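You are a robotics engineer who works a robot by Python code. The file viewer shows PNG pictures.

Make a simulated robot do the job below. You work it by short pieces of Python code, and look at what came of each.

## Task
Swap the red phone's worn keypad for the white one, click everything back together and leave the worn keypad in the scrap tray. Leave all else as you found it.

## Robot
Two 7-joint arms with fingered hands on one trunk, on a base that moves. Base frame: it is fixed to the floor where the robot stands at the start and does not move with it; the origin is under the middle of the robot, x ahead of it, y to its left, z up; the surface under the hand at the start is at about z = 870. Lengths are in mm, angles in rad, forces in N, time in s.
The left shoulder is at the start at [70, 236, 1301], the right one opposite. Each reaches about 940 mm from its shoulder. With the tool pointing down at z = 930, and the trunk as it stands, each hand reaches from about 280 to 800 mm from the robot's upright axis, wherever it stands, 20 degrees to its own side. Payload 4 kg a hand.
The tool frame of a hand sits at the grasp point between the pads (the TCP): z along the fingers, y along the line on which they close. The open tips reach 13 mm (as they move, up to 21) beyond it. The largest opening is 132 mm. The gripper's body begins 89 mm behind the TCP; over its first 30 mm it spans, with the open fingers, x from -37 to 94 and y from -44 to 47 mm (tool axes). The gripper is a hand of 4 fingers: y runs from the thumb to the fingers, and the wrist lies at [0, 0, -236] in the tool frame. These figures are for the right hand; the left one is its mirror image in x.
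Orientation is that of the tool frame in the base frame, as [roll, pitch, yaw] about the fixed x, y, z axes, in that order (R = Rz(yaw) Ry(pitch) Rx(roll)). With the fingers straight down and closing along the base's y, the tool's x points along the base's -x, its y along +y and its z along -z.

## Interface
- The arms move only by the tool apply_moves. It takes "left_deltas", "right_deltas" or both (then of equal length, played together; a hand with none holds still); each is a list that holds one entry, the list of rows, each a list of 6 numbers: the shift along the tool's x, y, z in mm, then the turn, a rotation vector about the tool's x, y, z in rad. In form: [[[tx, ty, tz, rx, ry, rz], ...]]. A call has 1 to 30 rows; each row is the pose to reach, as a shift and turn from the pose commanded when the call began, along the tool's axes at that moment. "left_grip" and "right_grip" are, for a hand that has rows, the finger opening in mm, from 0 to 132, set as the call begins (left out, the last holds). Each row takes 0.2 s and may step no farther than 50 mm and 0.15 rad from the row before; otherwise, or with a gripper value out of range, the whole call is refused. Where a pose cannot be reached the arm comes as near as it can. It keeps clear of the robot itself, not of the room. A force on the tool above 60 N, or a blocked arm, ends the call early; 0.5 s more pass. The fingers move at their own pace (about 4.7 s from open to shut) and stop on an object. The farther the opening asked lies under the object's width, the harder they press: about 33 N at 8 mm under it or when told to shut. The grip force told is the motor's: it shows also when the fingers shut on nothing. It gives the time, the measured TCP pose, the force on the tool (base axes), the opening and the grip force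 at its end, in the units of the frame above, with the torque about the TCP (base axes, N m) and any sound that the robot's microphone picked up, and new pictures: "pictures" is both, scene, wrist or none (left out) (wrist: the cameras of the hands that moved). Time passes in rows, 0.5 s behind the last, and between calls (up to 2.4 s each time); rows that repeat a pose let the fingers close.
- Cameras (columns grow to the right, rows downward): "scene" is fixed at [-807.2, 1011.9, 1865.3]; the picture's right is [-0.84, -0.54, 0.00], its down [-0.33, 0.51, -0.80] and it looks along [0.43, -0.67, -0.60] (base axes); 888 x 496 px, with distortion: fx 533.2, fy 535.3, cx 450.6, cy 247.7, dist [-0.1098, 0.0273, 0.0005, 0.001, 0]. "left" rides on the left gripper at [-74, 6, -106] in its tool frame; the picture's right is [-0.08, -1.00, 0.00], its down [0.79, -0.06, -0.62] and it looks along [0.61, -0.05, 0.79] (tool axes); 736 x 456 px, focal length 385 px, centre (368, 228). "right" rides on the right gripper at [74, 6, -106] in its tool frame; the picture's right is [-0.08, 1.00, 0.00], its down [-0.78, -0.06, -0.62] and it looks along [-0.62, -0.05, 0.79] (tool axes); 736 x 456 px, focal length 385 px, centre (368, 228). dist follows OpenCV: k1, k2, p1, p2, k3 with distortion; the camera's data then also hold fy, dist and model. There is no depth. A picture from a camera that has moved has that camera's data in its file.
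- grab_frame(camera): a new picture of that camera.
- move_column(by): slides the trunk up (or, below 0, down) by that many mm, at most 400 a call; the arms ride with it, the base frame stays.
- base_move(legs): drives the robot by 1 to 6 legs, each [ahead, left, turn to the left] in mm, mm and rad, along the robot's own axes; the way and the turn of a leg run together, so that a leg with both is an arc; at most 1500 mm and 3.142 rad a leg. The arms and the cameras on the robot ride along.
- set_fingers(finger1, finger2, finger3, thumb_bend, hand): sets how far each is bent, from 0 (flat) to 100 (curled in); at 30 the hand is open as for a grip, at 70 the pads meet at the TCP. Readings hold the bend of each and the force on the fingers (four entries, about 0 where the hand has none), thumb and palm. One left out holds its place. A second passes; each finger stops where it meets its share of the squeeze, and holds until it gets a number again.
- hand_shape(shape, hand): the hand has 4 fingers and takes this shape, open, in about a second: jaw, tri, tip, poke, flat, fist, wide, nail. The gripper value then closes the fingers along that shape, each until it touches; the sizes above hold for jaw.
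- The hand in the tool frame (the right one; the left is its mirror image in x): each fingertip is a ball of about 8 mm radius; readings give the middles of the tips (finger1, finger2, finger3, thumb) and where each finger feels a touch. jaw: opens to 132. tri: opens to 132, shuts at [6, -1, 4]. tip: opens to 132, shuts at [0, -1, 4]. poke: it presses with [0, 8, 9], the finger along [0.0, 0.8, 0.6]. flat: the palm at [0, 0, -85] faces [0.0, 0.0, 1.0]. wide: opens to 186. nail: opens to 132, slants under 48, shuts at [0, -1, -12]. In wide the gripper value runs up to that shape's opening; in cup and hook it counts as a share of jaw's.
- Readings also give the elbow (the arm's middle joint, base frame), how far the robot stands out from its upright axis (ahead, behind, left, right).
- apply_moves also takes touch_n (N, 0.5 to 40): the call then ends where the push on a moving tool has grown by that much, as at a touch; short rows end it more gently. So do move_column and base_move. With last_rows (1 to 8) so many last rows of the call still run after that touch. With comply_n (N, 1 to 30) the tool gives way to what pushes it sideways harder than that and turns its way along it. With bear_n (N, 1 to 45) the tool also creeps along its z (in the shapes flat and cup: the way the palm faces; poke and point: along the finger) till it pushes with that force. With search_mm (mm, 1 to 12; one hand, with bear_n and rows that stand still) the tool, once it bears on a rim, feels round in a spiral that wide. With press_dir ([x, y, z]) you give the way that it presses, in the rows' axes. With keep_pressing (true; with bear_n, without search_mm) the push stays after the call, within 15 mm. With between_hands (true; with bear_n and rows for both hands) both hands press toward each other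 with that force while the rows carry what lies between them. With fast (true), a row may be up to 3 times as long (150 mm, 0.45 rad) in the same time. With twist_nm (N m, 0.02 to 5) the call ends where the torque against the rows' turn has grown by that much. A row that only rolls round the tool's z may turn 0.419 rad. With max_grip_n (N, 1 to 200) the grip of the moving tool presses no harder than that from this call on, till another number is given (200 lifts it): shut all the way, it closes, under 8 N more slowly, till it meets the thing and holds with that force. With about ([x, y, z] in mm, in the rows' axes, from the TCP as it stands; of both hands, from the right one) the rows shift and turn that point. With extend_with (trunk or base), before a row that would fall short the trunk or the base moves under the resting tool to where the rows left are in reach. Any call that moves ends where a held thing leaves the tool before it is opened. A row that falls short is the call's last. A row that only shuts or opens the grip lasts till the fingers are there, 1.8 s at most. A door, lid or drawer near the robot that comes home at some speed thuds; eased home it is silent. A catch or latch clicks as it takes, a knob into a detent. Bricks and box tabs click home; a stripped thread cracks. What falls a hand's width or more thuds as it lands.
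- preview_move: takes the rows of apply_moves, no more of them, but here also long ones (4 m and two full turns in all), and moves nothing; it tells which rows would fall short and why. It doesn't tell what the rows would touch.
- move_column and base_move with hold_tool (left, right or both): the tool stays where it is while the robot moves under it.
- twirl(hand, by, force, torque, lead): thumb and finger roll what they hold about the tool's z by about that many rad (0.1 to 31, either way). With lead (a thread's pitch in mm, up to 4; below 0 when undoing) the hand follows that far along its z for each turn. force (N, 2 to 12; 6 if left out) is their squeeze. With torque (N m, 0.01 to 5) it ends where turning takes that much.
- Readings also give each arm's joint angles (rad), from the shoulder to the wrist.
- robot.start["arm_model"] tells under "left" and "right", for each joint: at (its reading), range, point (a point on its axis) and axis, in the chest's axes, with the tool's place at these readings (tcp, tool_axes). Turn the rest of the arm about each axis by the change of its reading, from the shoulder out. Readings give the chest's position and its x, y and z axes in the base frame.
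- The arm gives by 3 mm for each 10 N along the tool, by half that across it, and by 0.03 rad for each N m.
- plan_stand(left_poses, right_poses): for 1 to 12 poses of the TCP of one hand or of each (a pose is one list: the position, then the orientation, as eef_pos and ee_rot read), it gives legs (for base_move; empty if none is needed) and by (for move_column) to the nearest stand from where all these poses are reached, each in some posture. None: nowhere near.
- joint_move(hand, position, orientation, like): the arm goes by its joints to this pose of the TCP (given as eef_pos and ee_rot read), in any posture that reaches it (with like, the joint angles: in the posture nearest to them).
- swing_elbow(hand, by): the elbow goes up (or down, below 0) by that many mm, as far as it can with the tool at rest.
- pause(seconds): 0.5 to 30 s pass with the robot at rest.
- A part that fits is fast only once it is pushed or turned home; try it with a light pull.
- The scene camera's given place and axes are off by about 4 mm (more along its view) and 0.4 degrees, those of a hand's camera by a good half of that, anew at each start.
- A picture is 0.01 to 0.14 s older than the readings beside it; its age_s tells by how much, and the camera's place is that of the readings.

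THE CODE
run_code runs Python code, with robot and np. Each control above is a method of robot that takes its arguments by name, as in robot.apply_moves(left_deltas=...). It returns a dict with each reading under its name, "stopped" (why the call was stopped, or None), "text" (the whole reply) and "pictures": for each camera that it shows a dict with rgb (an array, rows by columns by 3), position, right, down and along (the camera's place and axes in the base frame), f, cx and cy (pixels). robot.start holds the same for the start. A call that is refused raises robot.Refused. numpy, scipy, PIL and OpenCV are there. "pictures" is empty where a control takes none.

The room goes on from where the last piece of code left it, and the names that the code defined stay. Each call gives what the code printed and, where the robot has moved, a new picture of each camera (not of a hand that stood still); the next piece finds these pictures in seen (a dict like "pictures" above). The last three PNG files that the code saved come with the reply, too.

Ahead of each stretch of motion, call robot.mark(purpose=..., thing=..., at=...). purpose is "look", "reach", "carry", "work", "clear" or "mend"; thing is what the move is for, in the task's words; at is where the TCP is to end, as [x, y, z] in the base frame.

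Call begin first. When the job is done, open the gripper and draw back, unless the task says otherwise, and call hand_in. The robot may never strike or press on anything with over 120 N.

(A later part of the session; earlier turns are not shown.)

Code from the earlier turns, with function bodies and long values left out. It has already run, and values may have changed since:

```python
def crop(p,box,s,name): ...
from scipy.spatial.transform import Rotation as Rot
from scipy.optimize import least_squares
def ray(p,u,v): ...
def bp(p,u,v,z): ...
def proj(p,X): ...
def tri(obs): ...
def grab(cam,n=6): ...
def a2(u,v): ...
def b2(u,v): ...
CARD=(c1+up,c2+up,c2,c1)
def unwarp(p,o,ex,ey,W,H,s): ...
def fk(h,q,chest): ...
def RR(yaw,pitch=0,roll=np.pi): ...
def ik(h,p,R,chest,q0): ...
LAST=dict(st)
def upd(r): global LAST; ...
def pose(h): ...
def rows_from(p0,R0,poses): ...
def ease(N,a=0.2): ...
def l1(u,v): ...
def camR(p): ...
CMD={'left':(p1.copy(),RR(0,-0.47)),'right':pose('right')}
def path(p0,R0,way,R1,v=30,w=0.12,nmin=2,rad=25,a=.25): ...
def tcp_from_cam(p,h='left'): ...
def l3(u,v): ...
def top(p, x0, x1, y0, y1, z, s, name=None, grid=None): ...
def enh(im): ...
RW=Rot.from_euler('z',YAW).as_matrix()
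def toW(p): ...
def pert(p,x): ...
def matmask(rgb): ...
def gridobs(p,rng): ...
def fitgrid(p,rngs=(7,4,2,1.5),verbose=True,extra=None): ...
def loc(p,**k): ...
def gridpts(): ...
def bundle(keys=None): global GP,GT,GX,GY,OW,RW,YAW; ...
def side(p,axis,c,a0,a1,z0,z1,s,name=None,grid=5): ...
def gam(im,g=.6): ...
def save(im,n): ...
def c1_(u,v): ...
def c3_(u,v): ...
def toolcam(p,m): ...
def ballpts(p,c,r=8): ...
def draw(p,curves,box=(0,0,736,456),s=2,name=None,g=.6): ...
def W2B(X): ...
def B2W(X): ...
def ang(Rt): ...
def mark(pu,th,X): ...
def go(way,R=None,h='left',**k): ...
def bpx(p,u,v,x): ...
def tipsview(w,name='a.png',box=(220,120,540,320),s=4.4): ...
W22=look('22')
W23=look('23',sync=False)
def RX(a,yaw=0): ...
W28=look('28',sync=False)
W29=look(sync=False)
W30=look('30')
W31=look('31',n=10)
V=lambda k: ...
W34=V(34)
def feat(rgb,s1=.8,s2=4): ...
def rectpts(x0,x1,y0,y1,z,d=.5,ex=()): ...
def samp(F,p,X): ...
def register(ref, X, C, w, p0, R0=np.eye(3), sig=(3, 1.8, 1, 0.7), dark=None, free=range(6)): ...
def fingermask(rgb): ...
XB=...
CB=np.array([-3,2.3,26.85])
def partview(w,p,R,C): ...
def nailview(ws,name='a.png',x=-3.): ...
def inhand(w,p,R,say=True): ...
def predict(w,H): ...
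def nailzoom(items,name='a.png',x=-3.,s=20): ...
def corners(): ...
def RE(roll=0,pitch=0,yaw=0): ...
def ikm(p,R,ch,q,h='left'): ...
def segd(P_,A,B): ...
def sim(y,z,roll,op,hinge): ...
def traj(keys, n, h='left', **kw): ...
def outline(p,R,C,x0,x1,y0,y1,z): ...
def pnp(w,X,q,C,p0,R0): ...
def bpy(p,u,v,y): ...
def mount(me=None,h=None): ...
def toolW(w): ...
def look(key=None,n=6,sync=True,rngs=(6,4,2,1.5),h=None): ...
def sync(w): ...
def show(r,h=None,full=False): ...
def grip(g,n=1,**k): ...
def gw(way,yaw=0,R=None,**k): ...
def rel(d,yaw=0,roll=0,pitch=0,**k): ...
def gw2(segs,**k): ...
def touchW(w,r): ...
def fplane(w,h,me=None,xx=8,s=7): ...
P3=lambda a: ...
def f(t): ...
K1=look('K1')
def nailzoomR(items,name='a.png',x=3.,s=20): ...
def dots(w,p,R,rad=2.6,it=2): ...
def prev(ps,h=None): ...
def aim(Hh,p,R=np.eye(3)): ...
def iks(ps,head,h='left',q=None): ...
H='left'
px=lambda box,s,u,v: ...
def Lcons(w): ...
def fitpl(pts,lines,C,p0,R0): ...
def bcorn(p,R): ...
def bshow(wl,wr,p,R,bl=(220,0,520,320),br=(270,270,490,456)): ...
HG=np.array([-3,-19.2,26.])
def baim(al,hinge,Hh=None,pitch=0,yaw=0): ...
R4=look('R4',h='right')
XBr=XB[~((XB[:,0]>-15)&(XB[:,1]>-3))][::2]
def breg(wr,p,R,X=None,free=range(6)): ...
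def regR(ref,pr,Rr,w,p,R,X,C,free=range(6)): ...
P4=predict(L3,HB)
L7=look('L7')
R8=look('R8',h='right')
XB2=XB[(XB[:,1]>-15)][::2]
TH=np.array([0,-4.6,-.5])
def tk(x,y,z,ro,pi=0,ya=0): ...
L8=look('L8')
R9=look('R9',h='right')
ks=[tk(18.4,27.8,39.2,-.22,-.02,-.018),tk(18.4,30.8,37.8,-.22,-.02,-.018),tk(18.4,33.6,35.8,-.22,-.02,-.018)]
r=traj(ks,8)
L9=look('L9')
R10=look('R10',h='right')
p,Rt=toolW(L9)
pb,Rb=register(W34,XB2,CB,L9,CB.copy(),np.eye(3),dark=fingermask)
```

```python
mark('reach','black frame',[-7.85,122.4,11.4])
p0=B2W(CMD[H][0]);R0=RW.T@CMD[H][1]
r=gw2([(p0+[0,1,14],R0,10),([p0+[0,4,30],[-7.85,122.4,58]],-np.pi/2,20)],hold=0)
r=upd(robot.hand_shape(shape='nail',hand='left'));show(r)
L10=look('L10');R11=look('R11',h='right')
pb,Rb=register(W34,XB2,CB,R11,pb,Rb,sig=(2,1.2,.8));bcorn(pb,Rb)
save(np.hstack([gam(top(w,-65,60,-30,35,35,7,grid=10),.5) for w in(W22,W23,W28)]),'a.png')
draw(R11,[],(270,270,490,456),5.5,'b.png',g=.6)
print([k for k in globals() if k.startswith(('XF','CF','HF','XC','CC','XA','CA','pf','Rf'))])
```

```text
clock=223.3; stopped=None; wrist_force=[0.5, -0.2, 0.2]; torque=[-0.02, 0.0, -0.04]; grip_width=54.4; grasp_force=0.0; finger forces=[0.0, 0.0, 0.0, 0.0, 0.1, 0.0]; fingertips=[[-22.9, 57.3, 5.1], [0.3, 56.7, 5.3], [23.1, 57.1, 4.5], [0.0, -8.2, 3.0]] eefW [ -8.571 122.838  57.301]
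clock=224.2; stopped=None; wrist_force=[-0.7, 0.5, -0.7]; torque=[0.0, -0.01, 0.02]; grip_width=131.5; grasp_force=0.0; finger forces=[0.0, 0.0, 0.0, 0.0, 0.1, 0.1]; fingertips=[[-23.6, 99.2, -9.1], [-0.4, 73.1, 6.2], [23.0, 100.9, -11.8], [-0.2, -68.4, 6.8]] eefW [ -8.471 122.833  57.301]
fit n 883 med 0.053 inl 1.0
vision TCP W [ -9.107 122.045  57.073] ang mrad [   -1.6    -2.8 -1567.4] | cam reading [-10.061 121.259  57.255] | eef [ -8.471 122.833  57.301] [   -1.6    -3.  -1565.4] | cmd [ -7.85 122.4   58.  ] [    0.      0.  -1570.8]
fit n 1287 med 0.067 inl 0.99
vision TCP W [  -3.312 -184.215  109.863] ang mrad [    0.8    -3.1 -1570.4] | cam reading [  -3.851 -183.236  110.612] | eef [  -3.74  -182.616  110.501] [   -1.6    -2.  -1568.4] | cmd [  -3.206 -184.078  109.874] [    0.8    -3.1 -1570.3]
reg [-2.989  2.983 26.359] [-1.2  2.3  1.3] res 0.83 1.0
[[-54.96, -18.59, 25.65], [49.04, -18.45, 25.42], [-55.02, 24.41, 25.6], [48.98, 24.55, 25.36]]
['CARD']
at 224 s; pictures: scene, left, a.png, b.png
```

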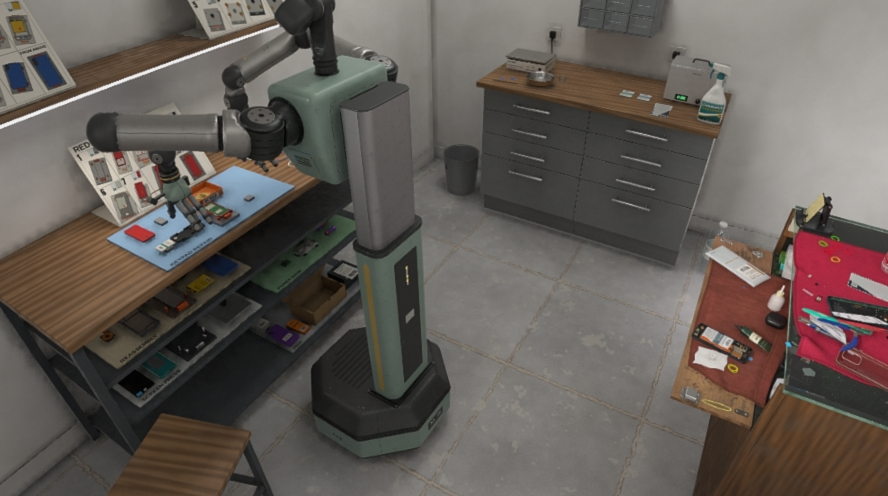

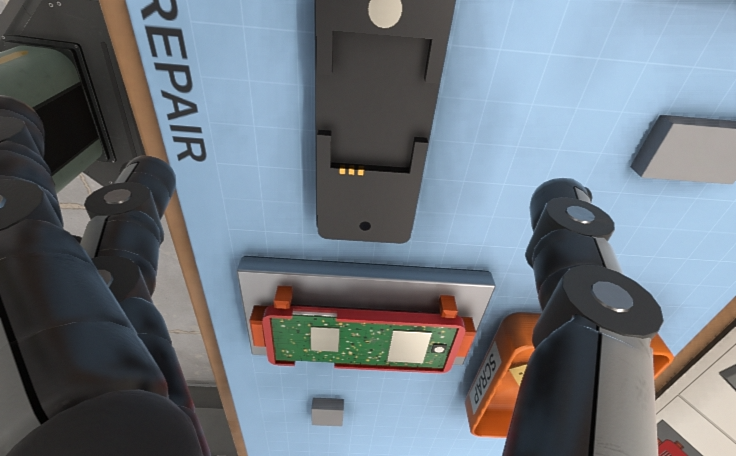

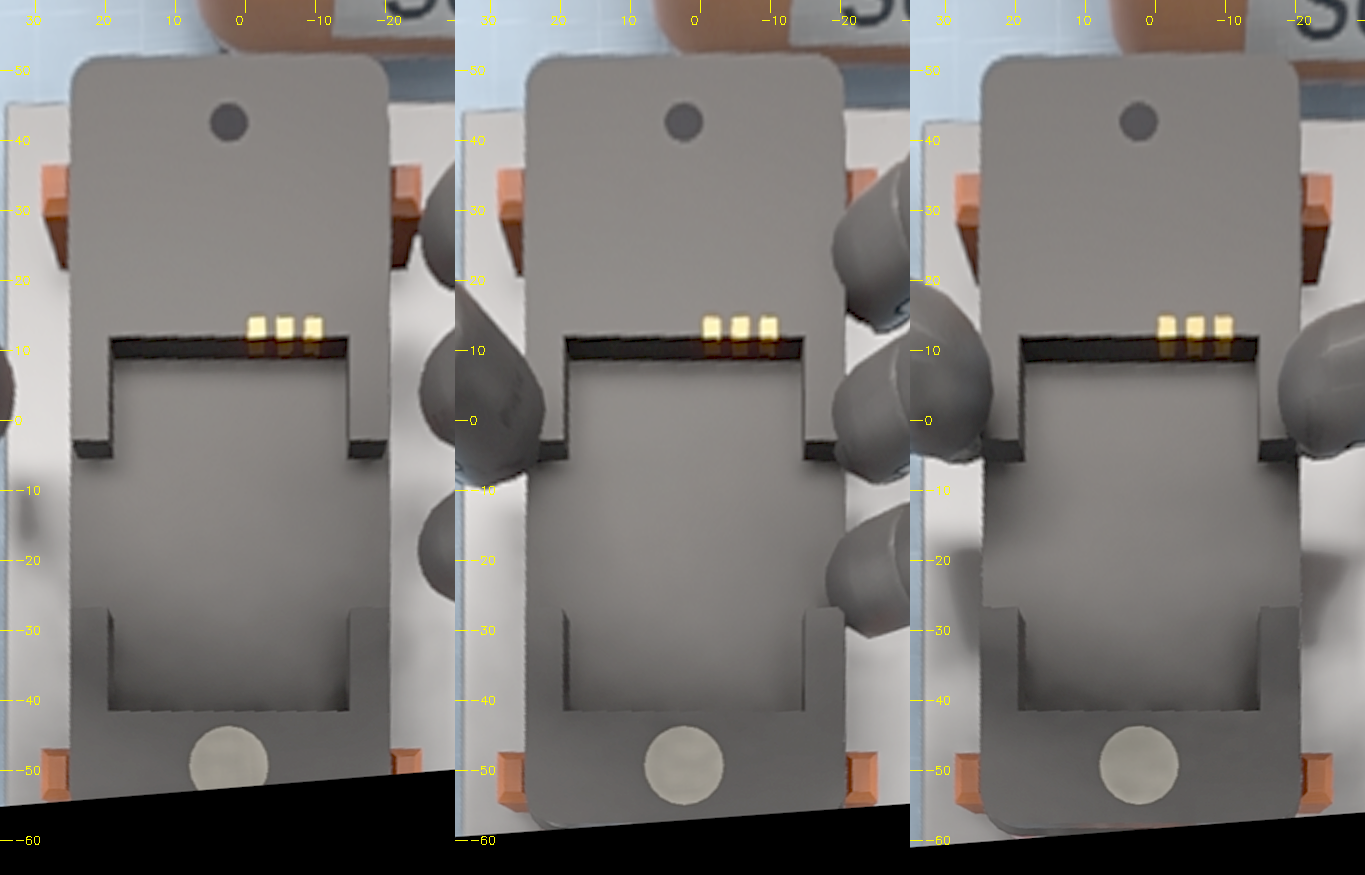

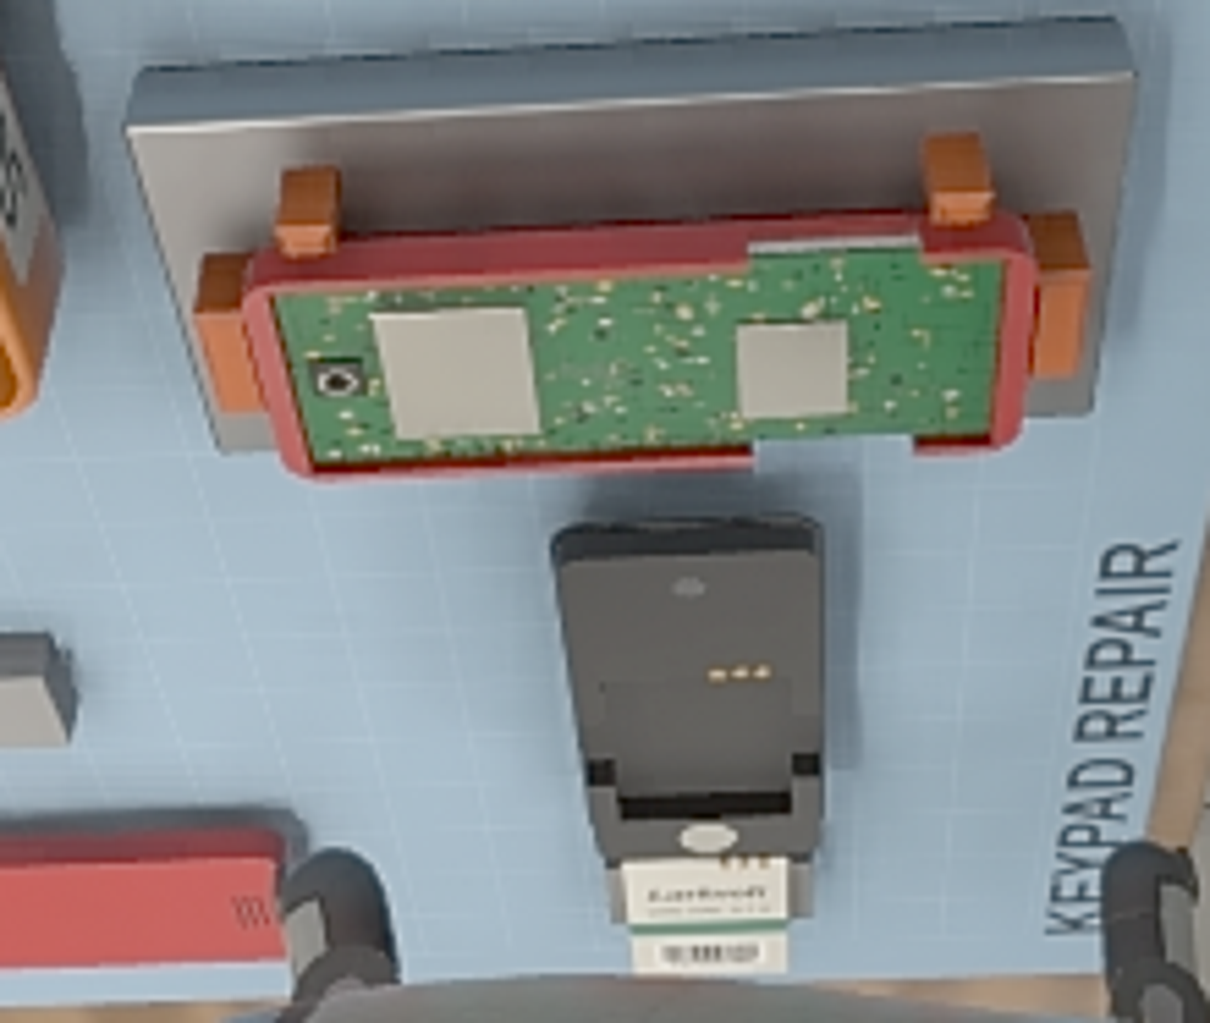

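```python
from scipy.ndimage import map_coordinates,gaussian_filter
def seg(a,b,d=1.5):
    a,b=np.array(a,float),np.array(b,float);n=max(2,int(np.linalg.norm(b-a)/d));t=(b-a)/np.linalg.norm(b-a)
    return [(a+(b-a)*u,t) for u in np.linspace(0,1,n)]
def circ(x,y,z,r,n=24): return [(np.array([x+r*np.cos(a),y+r*np.sin(a),z]),np.array([-np.sin(a),np.cos(a),0])) for a in np.arange(n)*2*np.pi/n]
def edgeobs(w,X,T,rng,thr=3.):
    q=proj(w,X);t=proj(w,X+T*.5)-q;t/=np.linalg.norm(t,axis=1)[:,None];n=np.c_[-t[:,1],t[:,0]]
    s=np.arange(-rng-.5,rng+.51,.25);im=np.sqrt(w['rgb'].astype(float)*255);P=0
    for a in(-1,0,1):
        Q=q[:,None]+n[:,None]*s[None,:,None]+a*t[:,None]
        P=P+np.stack([map_coordinates(gaussian_filter(im[...,c],.6),[Q[...,1],Q[...,0]],order=3,mode='nearest') for c in range(3)],-1)/3
    G=np.linalg.norm(P[:,2:]-P[:,:-2],axis=2)*2/1.73;i=G.argmax(1);k=np.arange(len(q));ok=(i>0)&(i<G.shape[1]-1)&(G[k,i]>thr)&(q[:,1]>4)&(q[:,1]<451)&(q[:,0]>4)&(q[:,0]<731)
    i=np.clip(i,1,G.shape[1]-2);d=s[i+1]+.25*.5*(G[k,i-1]-G[k,i+1])/(G[k,i-1]-2*G[k,i]+G[k,i+1]-1e-9)
    return q+n*d[:,None],n,ok
def efit(ws,M,C,p,R,rngs=(5,3,1.5,1.2),say=True):
    if isinstance(ws,dict): ws=[ws];M=[M]
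    for rng in rngs:
        O=[]
        for w,m in zip(ws,M):
            X=np.array([a for a,b in m]);T=np.array([b for a,b in m]);q,n,ok=edgeobs(w,(X-C)@R.T+p,T@R.T,rng);O.append((w,X[ok],q[ok],n[ok]))
        f=lambda x:np.concatenate([((proj(w,(X-C)@(Rot.from_rotvec(x[3:]).as_matrix()@R).T+p+x[:3])-q)*n).sum(1) for w,X,q,n in O])
        s=least_squares(f,np.zeros(6),loss='cauchy',f_scale=max(.25,rng/4),x_scale=[1,1,1,.02,.02,.02]);p=p+s.x[:3];R=Rot.from_rotvec(s.x[3:]).as_matrix()@R
    if say: print('efit',p,(Rot.from_matrix(R).as_euler('xyz')*1e3).round(1),'n',len(s.fun),'of',sum(map(len,M)),'med',np.median(abs(s.fun)).round(2))
    return p,R
CF=np.array([-3,2.3,35.])
MF=circ(42.7,2.3,35,2.75,16)+circ(-49.3,2.3,35,5.55,28)+seg([11.8,18,35],[11.8,1,35])+seg([14.8,-1,35],[14.8,-2.3,35])+seg([14.8,-5,35],[14.8,-6.3,35])+seg([14.8,-9,35],[14.8,-10.3,35])+seg([52.1,19,35],[52.1,-15,35])+seg([-41.5,18,35],[-41.5,-13,35])
for y in(25.,-20.4): MF+=seg([18,y,35],[46,y,35])+seg([-53,y,35],[-28,y,35])
for y in(19.45,-14.85): MF+=seg([-2,y,35],[11,y,35])+seg([-40,y,35],[-28,y,35])
for w in(W22,W23,W28): efit(w,MF,CF,CF.copy(),np.eye(3),(1.5,1.2,1.2))
Rm90=Rot.from_euler('z',-np.pi/2).as_matrix()
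pf,Rf=efit(L10,MF,CF,np.array([-8,126,16.]),Rm90)
def mshow(w,M,C,p,R,box,s,name):
    draw(w,[(w,(np.array([a-b*.3,a+b*.3])-C)@R.T+p,(255,255,0)) for a,b in M],box,s,name,g=.5)
mshow(L10,MF,CF,pf,Rf,(260,0,500,260),4,'a.png')
HF0=inhand(W28,*efit(W28,MF,CF,CF.copy(),np.eye(3),(1.5,1.2,1.2)))
for w in(W29,W30,W31): inhand(w,*efit(w,MF,CF,*predict(w,HF0)))
pb,Rb=register(W34,XB2,CB,L10,CB.copy(),np.eye(3),sig=(2,1.2,.8));bcorn(pb,Rb)
```

```text
efit [-3.256  2.293 35.771] [-10.1   6.7   0.3] n 183 of 203 med 0.25
efit [-3.235  2.267 35.725] [-9.8  6.   0.5] n 179 of 203 med 0.24
efit [-3.266  2.263 35.786] [-8.1  7.3  0.3] n 193 of 203 med 0.26
efit [ -7.95  126.583  17.099] [    5.8    12.6 -1563.5] n 171 of 203 med 0.17
efit [-3.266  2.263 35.786] [-8.1  7.3  0.3] n 193 of 203 med 0.26
   in hand [-4.1    0.53  -5.385] [-14.8   5.6   1.2]
efit [-3.329  2.139 43.688] [-21.6   6.2  -0.3] n 196 of 203 med 0.19
   in hand [-4.027  0.265 -4.584] [-24.3   3.5   1.5]
efit [ -8.428 124.764  27.7  ] [  -15.1     7.  -1565.3] n 202 of 203 med 0.26
   in hand [-4.144  0.184 -4.949] [-15.2   6.6   2. ]
efit [ -7.995 126.225  16.475] [   -3.3     6.2 -1565.5] n 201 of 203 med 0.22
   in hand [-4.038  0.168 -4.932] [-4.   6.4  1.4]
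reg [-3.041  2.144 26.639] [-1.6 -2.7 -2.8] res 0.76 1.0
[[-55.1, -19.21, 25.68], [48.9, -19.5, 25.97], [-54.98, 23.79, 25.61], [49.02, 23.5, 25.9]]
at 224 s; pictures: a.png
```

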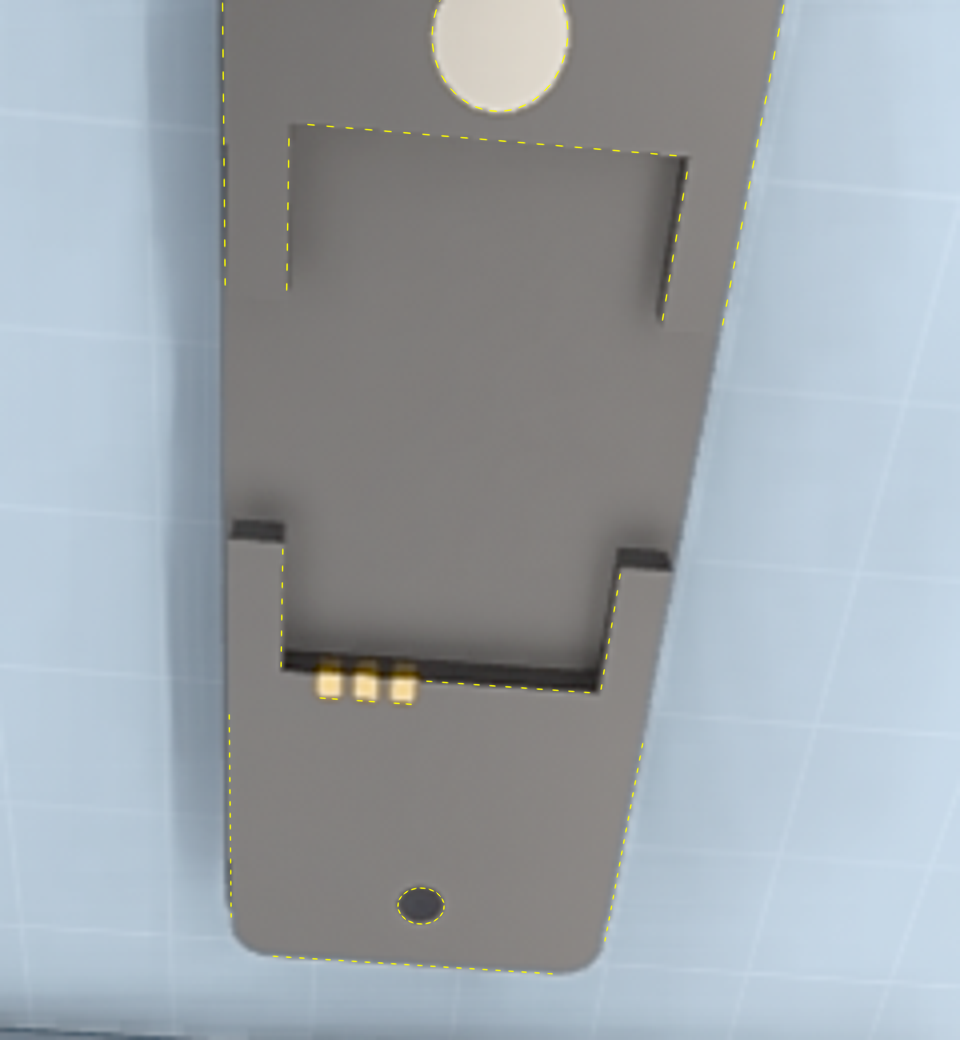

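```python
def calib(M,ws,rng=1.5):
    X=np.array([a for a,b in M]);T=np.array([b for a,b in M]);S=np.zeros_like(X);N=np.zeros(len(X))
    for w in ws:
        q,n,ok=edgeobs(w,X,T,rng)
        for i in np.where(ok)[0]: S[i]+=bp(w,q[i,0],q[i,1],X[i,2]);N[i]+=1
    return [(S[i]/N[i],T[i]) for i in range(len(X)) if N[i]==len(ws)]
MF0=MF;MF=calib(MF0,[W23,W28])
for w in(W22,W23,W28): efit(w,MF,CF,CF.copy(),np.eye(3),(1.5,1.2))
HF0=inhand(W28,CF,np.eye(3));inhand(W31,*efit(W31,MF,CF,*predict(W31,HF0)))
pf,Rf=efit(L10,MF,CF,pf,Rf)
yf=Rot.from_matrix(Rf).as_euler('xyz')[2]
pt=np.array([pf[0],pf[1],15.8])-RR(yf)@np.array([-4.2,.2,-4.6]);print(pt,yf)
r=gw2([(pt+[0,0,24],yf,4),(pt+[0,0,5],yf,3.5)],grip=47,hold=0)
L11=look('L11');pf,Rf=efit(L11,MF,CF,pf,Rf);inhand(L11,pf,Rf)
tipsview(L11,'a.png')
```

```text
efit [-3.003  2.332 34.942] [ 2.  -0.1 -0.1] n 169 of 180 med 0.1
efit [-3.02   2.297 34.995] [ 1.  -0.2  0.1] n 180 of 180 med 0.05
efit [-2.98   2.303 35.004] [-0.9  0.1 -0.1] n 179 of 180 med 0.05
   in hand [-3.832  0.498 -4.6  ] [-6.7 -1.7  0.9]
efit [ -7.973 126.035  15.912] [    1.7     1.9 -1566.3] n 179 of 180 med 0.12
   in hand [-3.848  0.147 -4.369] [1.  2.1 0.6]
efit [ -8.056 126.551  16.828] [    3.2    13.9 -1565.7] n 167 of 180 med 0.14
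[ -7.834 122.352  11.2  ] -1.565670071217823
clock=227.5; stopped=None; wrist_force=[-0.4, -0.6, -1.0]; torque=[-0.03, 0.01, -0.02]; grip_width=47.8; grasp_force=0.0; finger forces=[0.0, 0.1, 0.0, 0.0, 0.0, 0.0]; fingertips=[[-23.1, 102.3, -11.6], [-0.2, 30.5, -10.6], [23.2, 102.5, -11.4], [-0.1, -32.8, -12.1]] eefW [ -5.893 122.313  16.801]
fit n 363 med 0.036 inl 0.96
vision TCP W [ -6.18  122.286  16.713] ang mrad [    4.4     0.5 -1567.2] | cam reading [ -6.041 122.544  16.503] | eef [ -5.893 122.313  16.801] [    5.6     1.  -1567.4] | cmd [ -7.834 122.352  16.2  ] [    0.      0.  -1565.7]
efit [ -7.966 126.264  16.093] [    3.8     2.3 -1566. ] n 179 of 180 med 0.12
   in hand [-3.984  1.774  0.614] [-0.6  1.8  1.2]
at 228 s; pictures: scene, left, a.png
```

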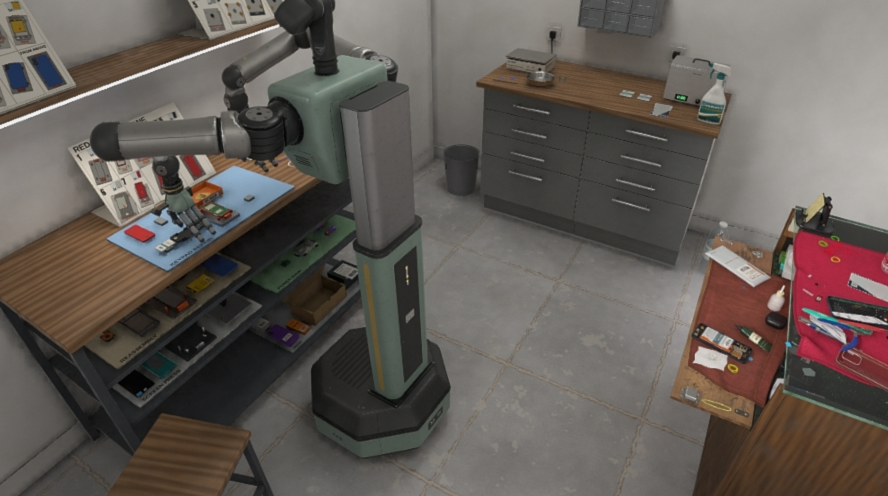

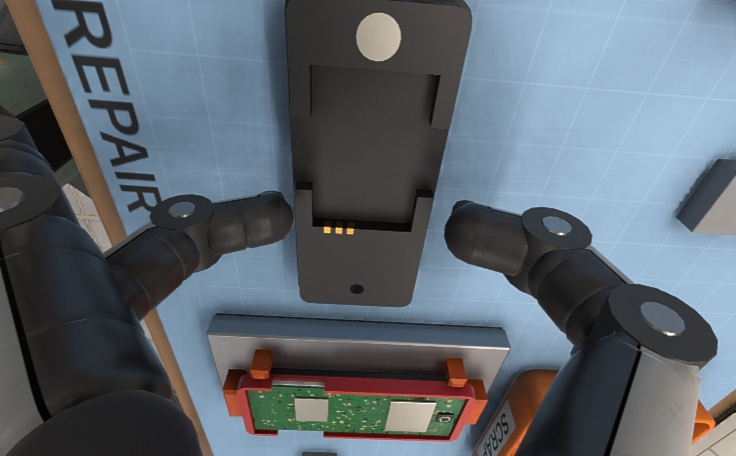

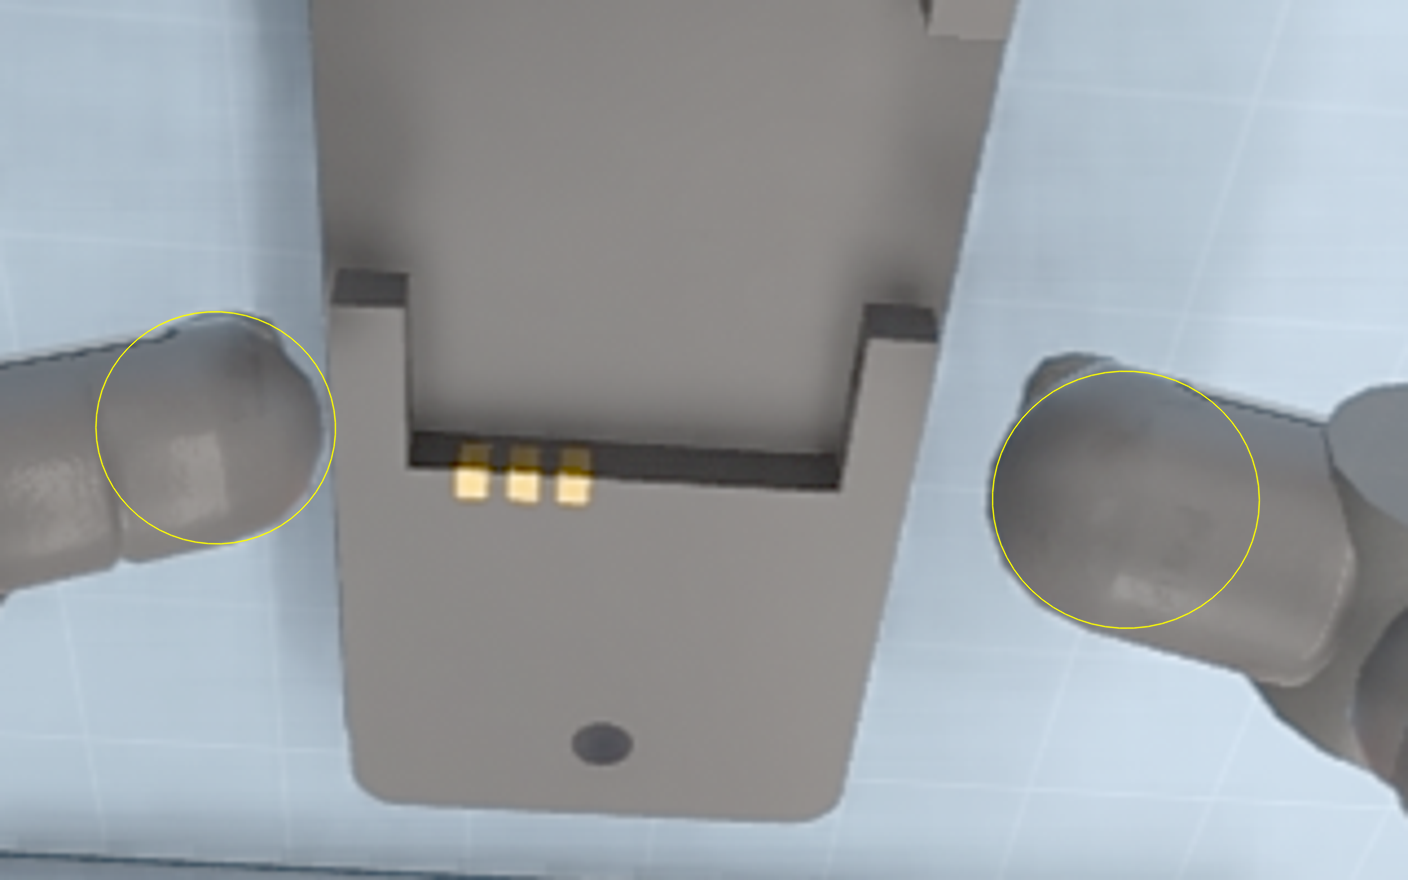

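```python
r=rel([-1.1,0,-5.7],v=2.5,nmin=3)
L12=look('L12');pf,Rf=efit(L12,MF,CF,pf,Rf);a,b=inhand(L12,pf,Rf)
if abs(a[1]-.2)<1.1 and -5.6<a[2]<-4.3:
    r=grip(24,1,max_grip_n=20)
    L13=look('L13');pf,Rf=efit(L13,MF,CF,pf,Rf);HF=inhand(L13,pf,Rf)
    tipsview(L13,'a.png')
```

```text
clock=228.4; stopped=None; wrist_force=[-0.2, -0.1, 0.6]; torque=[-0.02, -0.02, -0.01]; grip_width=47.8; grasp_force=0.0; finger forces=[0.1, 0.1, 0.0, 0.1, 0.0, 0.0]; fingertips=[[-23.1, 102.3, -11.6], [-0.2, 30.5, -10.6], [23.2, 102.5, -11.4], [-0.1, -32.8, -12.1]] eefW [ -7.572 122.791  10.801]
   cmd [642.515 300.109 888.611]
fit n 314 med 0.032 inl 0.97
vision TCP W [ -6.796 121.565  11.026] ang mrad [    4.1     0.4 -1567.2] | cam reading [ -7.875 121.591  10.873] | eef [ -7.572 122.791  10.801] [    4.6     1.  -1567.4] | cmd [ -7.28  122.286  11.013] [    4.4     0.5 -1567.2]
efit [ -7.965 126.253  16.089] [    2.9     1.9 -1565.9] n 178 of 180 med 0.11
   in hand [-4.694  1.132 -5.065] [-1.1  1.4  1.3]
clock=229.7; stopped=None; wrist_force=[-0.3, 0.4, 1.1]; mean force=[0.29, 0.13, 0.66]; torque=[0.0, -0.01, 0.01]; grip_width=36.6; grasp_force=20.1; finger forces=[0.1, 16.8, 0.0, 0.1, 16.4, 0.1]; fingertips=[[-23.2, 91.9, -2.5], [0.0, 26.7, -11.0], [23.2, 91.2, -4.1], [0.4, -28.5, -12.3]]; touch=[None, [0.2, 21.8, -3.3], None, [1.1, -22.9, -3.2]] eefW [ -7.867 122.905  12.301]
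fit n 325 med 0.037 inl 0.97
vision TCP W [ -7.324 121.335  11.727] ang mrad [    5.3     0.6 -1567. ] | cam reading [ -7.742 121.545  12.062] | eef [ -7.867 122.905  12.301] [    5.6     1.  -1567.4] | cmd [ -6.796 121.565  11.026] [    4.1     0.4 -1567.2]
efit [ -7.333 126.126  16.353] [   -5.8     3.8 -1567.2] n 178 of 180 med 0.14
   in hand [-4.794 -0.034 -4.623] [-11.1   3.2  -0.2]
at 230 s; pictures: scene, left, a.png
```

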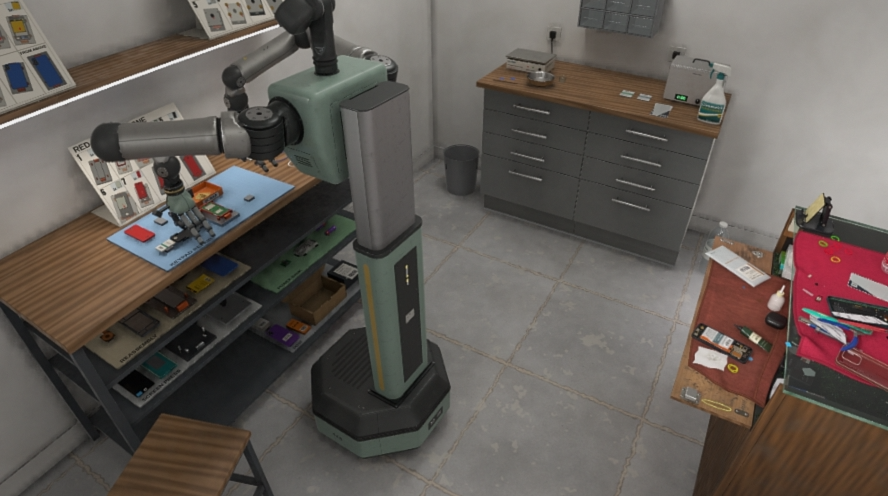

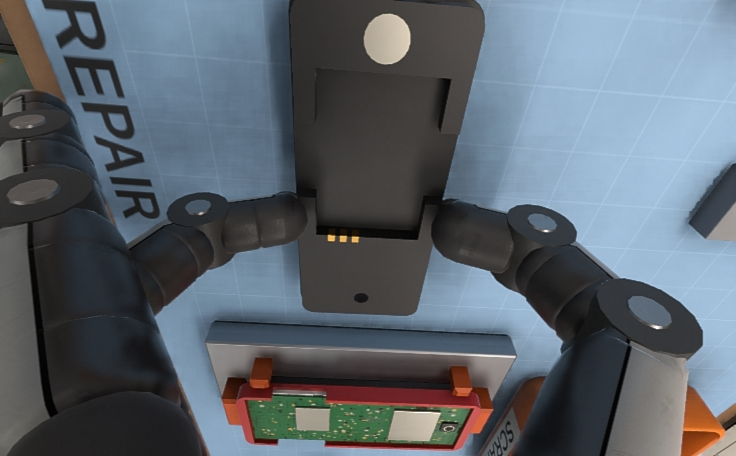

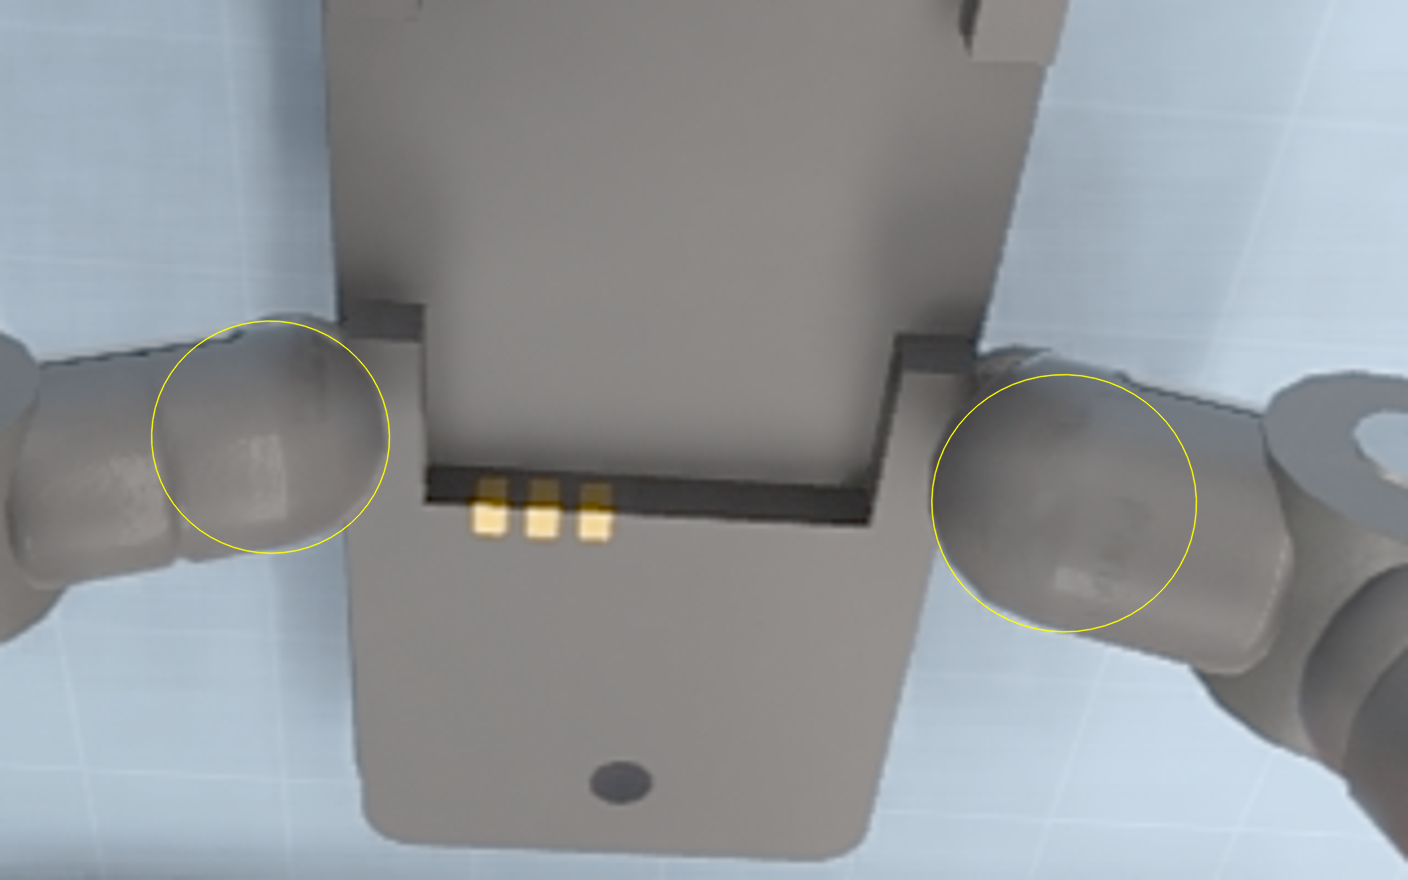

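```python
pt,Rt=aim(HF,CF);print(pt,ang(Rt))
mark('carry','black frame',pt)
p0=B2W(CMD[H][0]);R0=RW.T@CMD[H][1]
r=gw2([(p0+[0,0,26],R0,9),([p0+[0,0,46],pt+[0,0,27],pt+[0,0,16]],Rt,16),(pt+[0,0,6],Rt,5)],hold=0)
L14=look('L14');R12=look('R12',h='right');pf,Rf=efit(L14,MF,CF,*predict(L14,HF));HF=inhand(L14,pf,Rf)
mshow(L14,MF,CF,pf,Rf,(240,0,520,340),3,'a.png');mshow(R12,MF,CF,pf,Rf,(270,240,490,426),5.5,'b.png')
```

```text
[ 1.809  2.318 30.392] [11.1 -3.2  0.1]
clock=234.3; stopped=None; wrist_force=[-0.5, -1.1, -0.3]; torque=[0.01, 0.0, -0.03]; grip_width=35.7; grasp_force=20.0; finger forces=[0.1, 16.6, 0.1, 0.0, 16.5, 0.0]; fingertips=[[-22.6, 90.4, -1.6], [0.3, 25.8, -11.5], [22.8, 85.7, 1.1], [-0.3, -28.0, -11.0]]; touch=[None, [-0.1, 21.8, -2.9], None, [1.1, -22.9, -2.0]] eefW [ 2.463  4.798 36.601]
fit n 545 med 0.049 inl 0.99
vision TCP W [ 2.122  4.062 36.013] ang mrad [ 8.1 -0.2  0.3] | cam reading [ 1.364  2.882 35.493] | eef [ 2.463  4.798 36.601] [ 7.6 -1.   1.6] | cmd [ 1.809  2.318 36.392] [11.1 -3.2  0.1]
fit n 1083 med 0.06 inl 0.99
vision TCP W [  -3.214 -184.468  109.846] ang mrad [    0.7    -2.8 -1570.5] | cam reading [  -3.766 -183.518  110.627] | eef [  -3.654 -182.92   110.401] [   -1.6    -2.  -1568.4] | cmd [  -3.312 -184.215  109.863] [    0.8    -3.1 -1570.4]
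efit [-2.706  4.378 40.548] [-22.1   3.8   0.6] n 175 of 180 med 0.14
   in hand [-4.827 -0.354 -4.534] [-30.2   4.1   0.2]
at 234 s; pictures: scene, left, a.png, b.png
```

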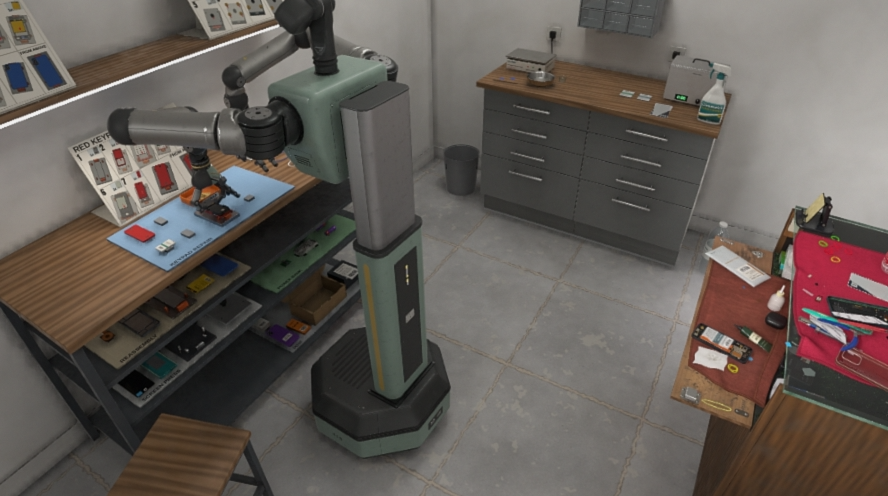

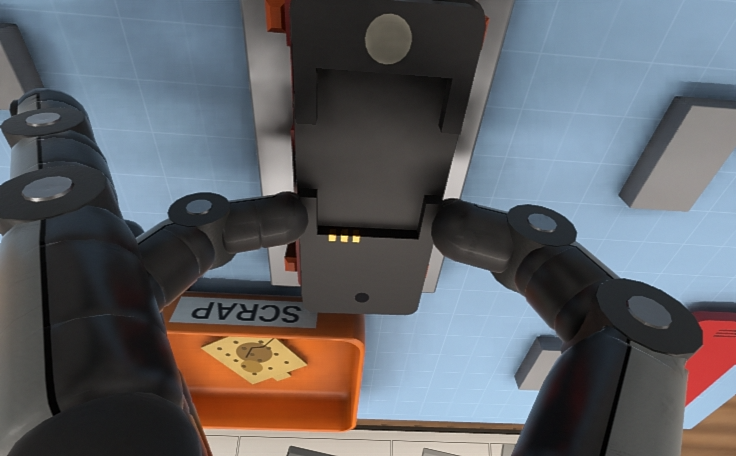

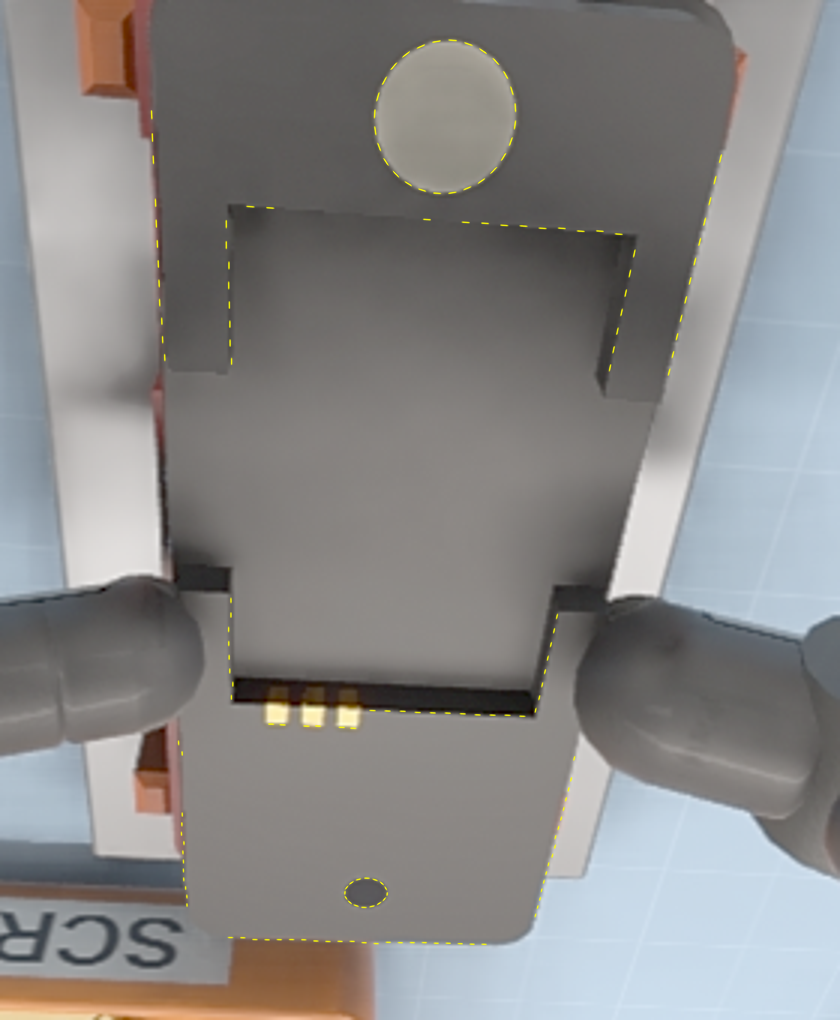

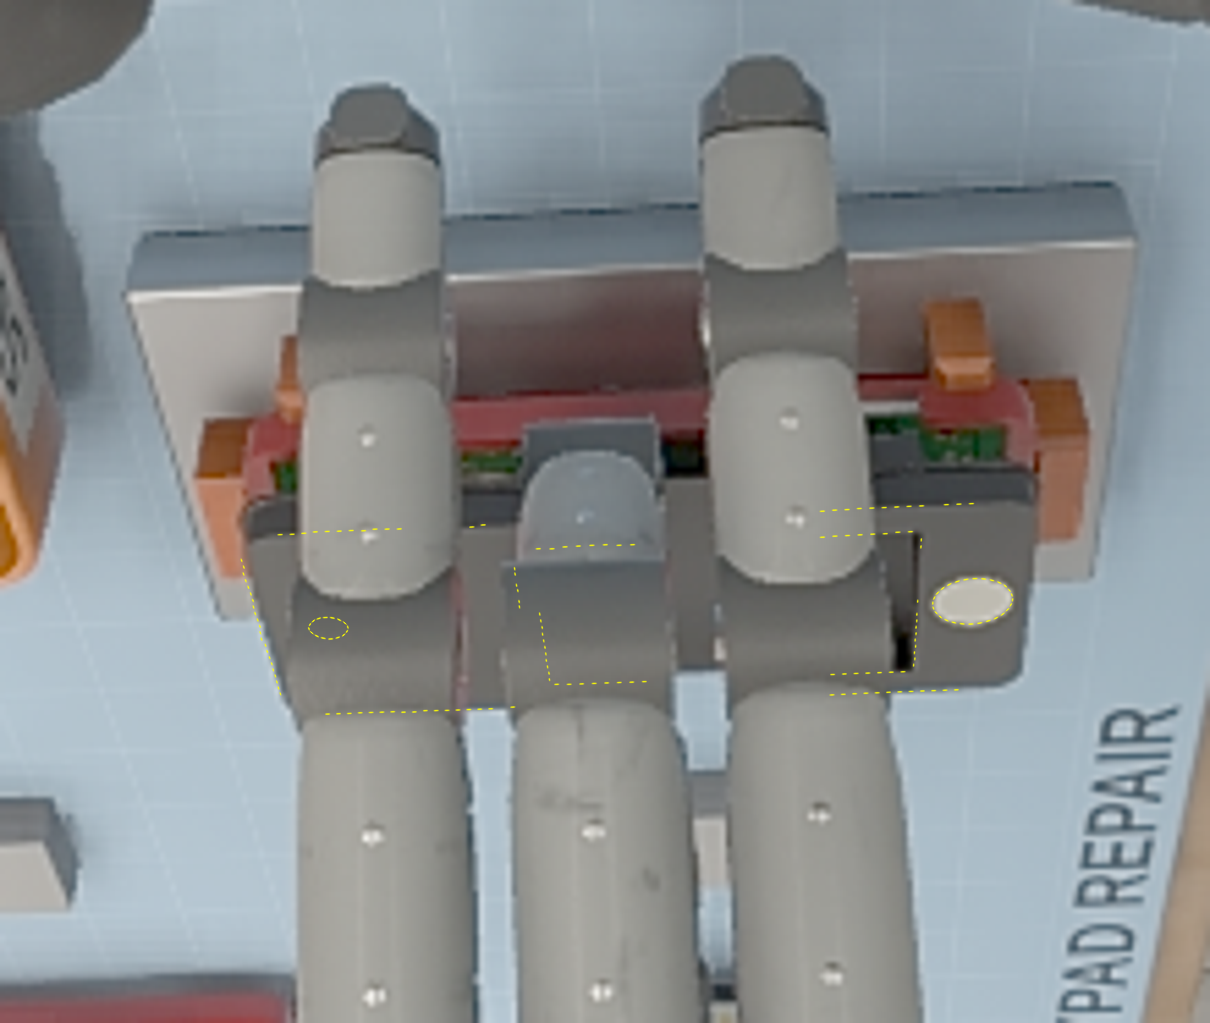

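```python
R12=look('R12',h='right',n=16)
a=draw(R12,[],(400,295,470,350),10,g=.4);b=draw(R11,[],(400,295,470,350),10,g=.4)
c=draw(R12,[],(305,300,375,355),10,g=.4);d=draw(R11,[],(305,300,375,355),10,g=.4)
save(np.vstack([np.hstack([a,b]),np.hstack([c,d])]),'a.png')
print(type(CARD))
save(np.vstack([gam(side(K1,'x',15,60,160,0,25,13),.45),gam(side(W34,'x',-31,60,160,0,25,13),.45)]),'b.png')
```

```text
fit n 1072 med 0.057 inl 1.0
vision TCP W [  -3.217 -184.469  109.844] ang mrad [    0.7    -2.8 -1570.5] | cam reading [  -3.766 -183.518  110.627] | eef [  -3.654 -182.92   110.401] [   -1.6    -2.  -1568.4] | cmd [  -3.214 -184.468  109.846] [    0.7    -2.8 -1570.5]
<class 'tuple'>
at 234 s; pictures: a.png, b.png
```

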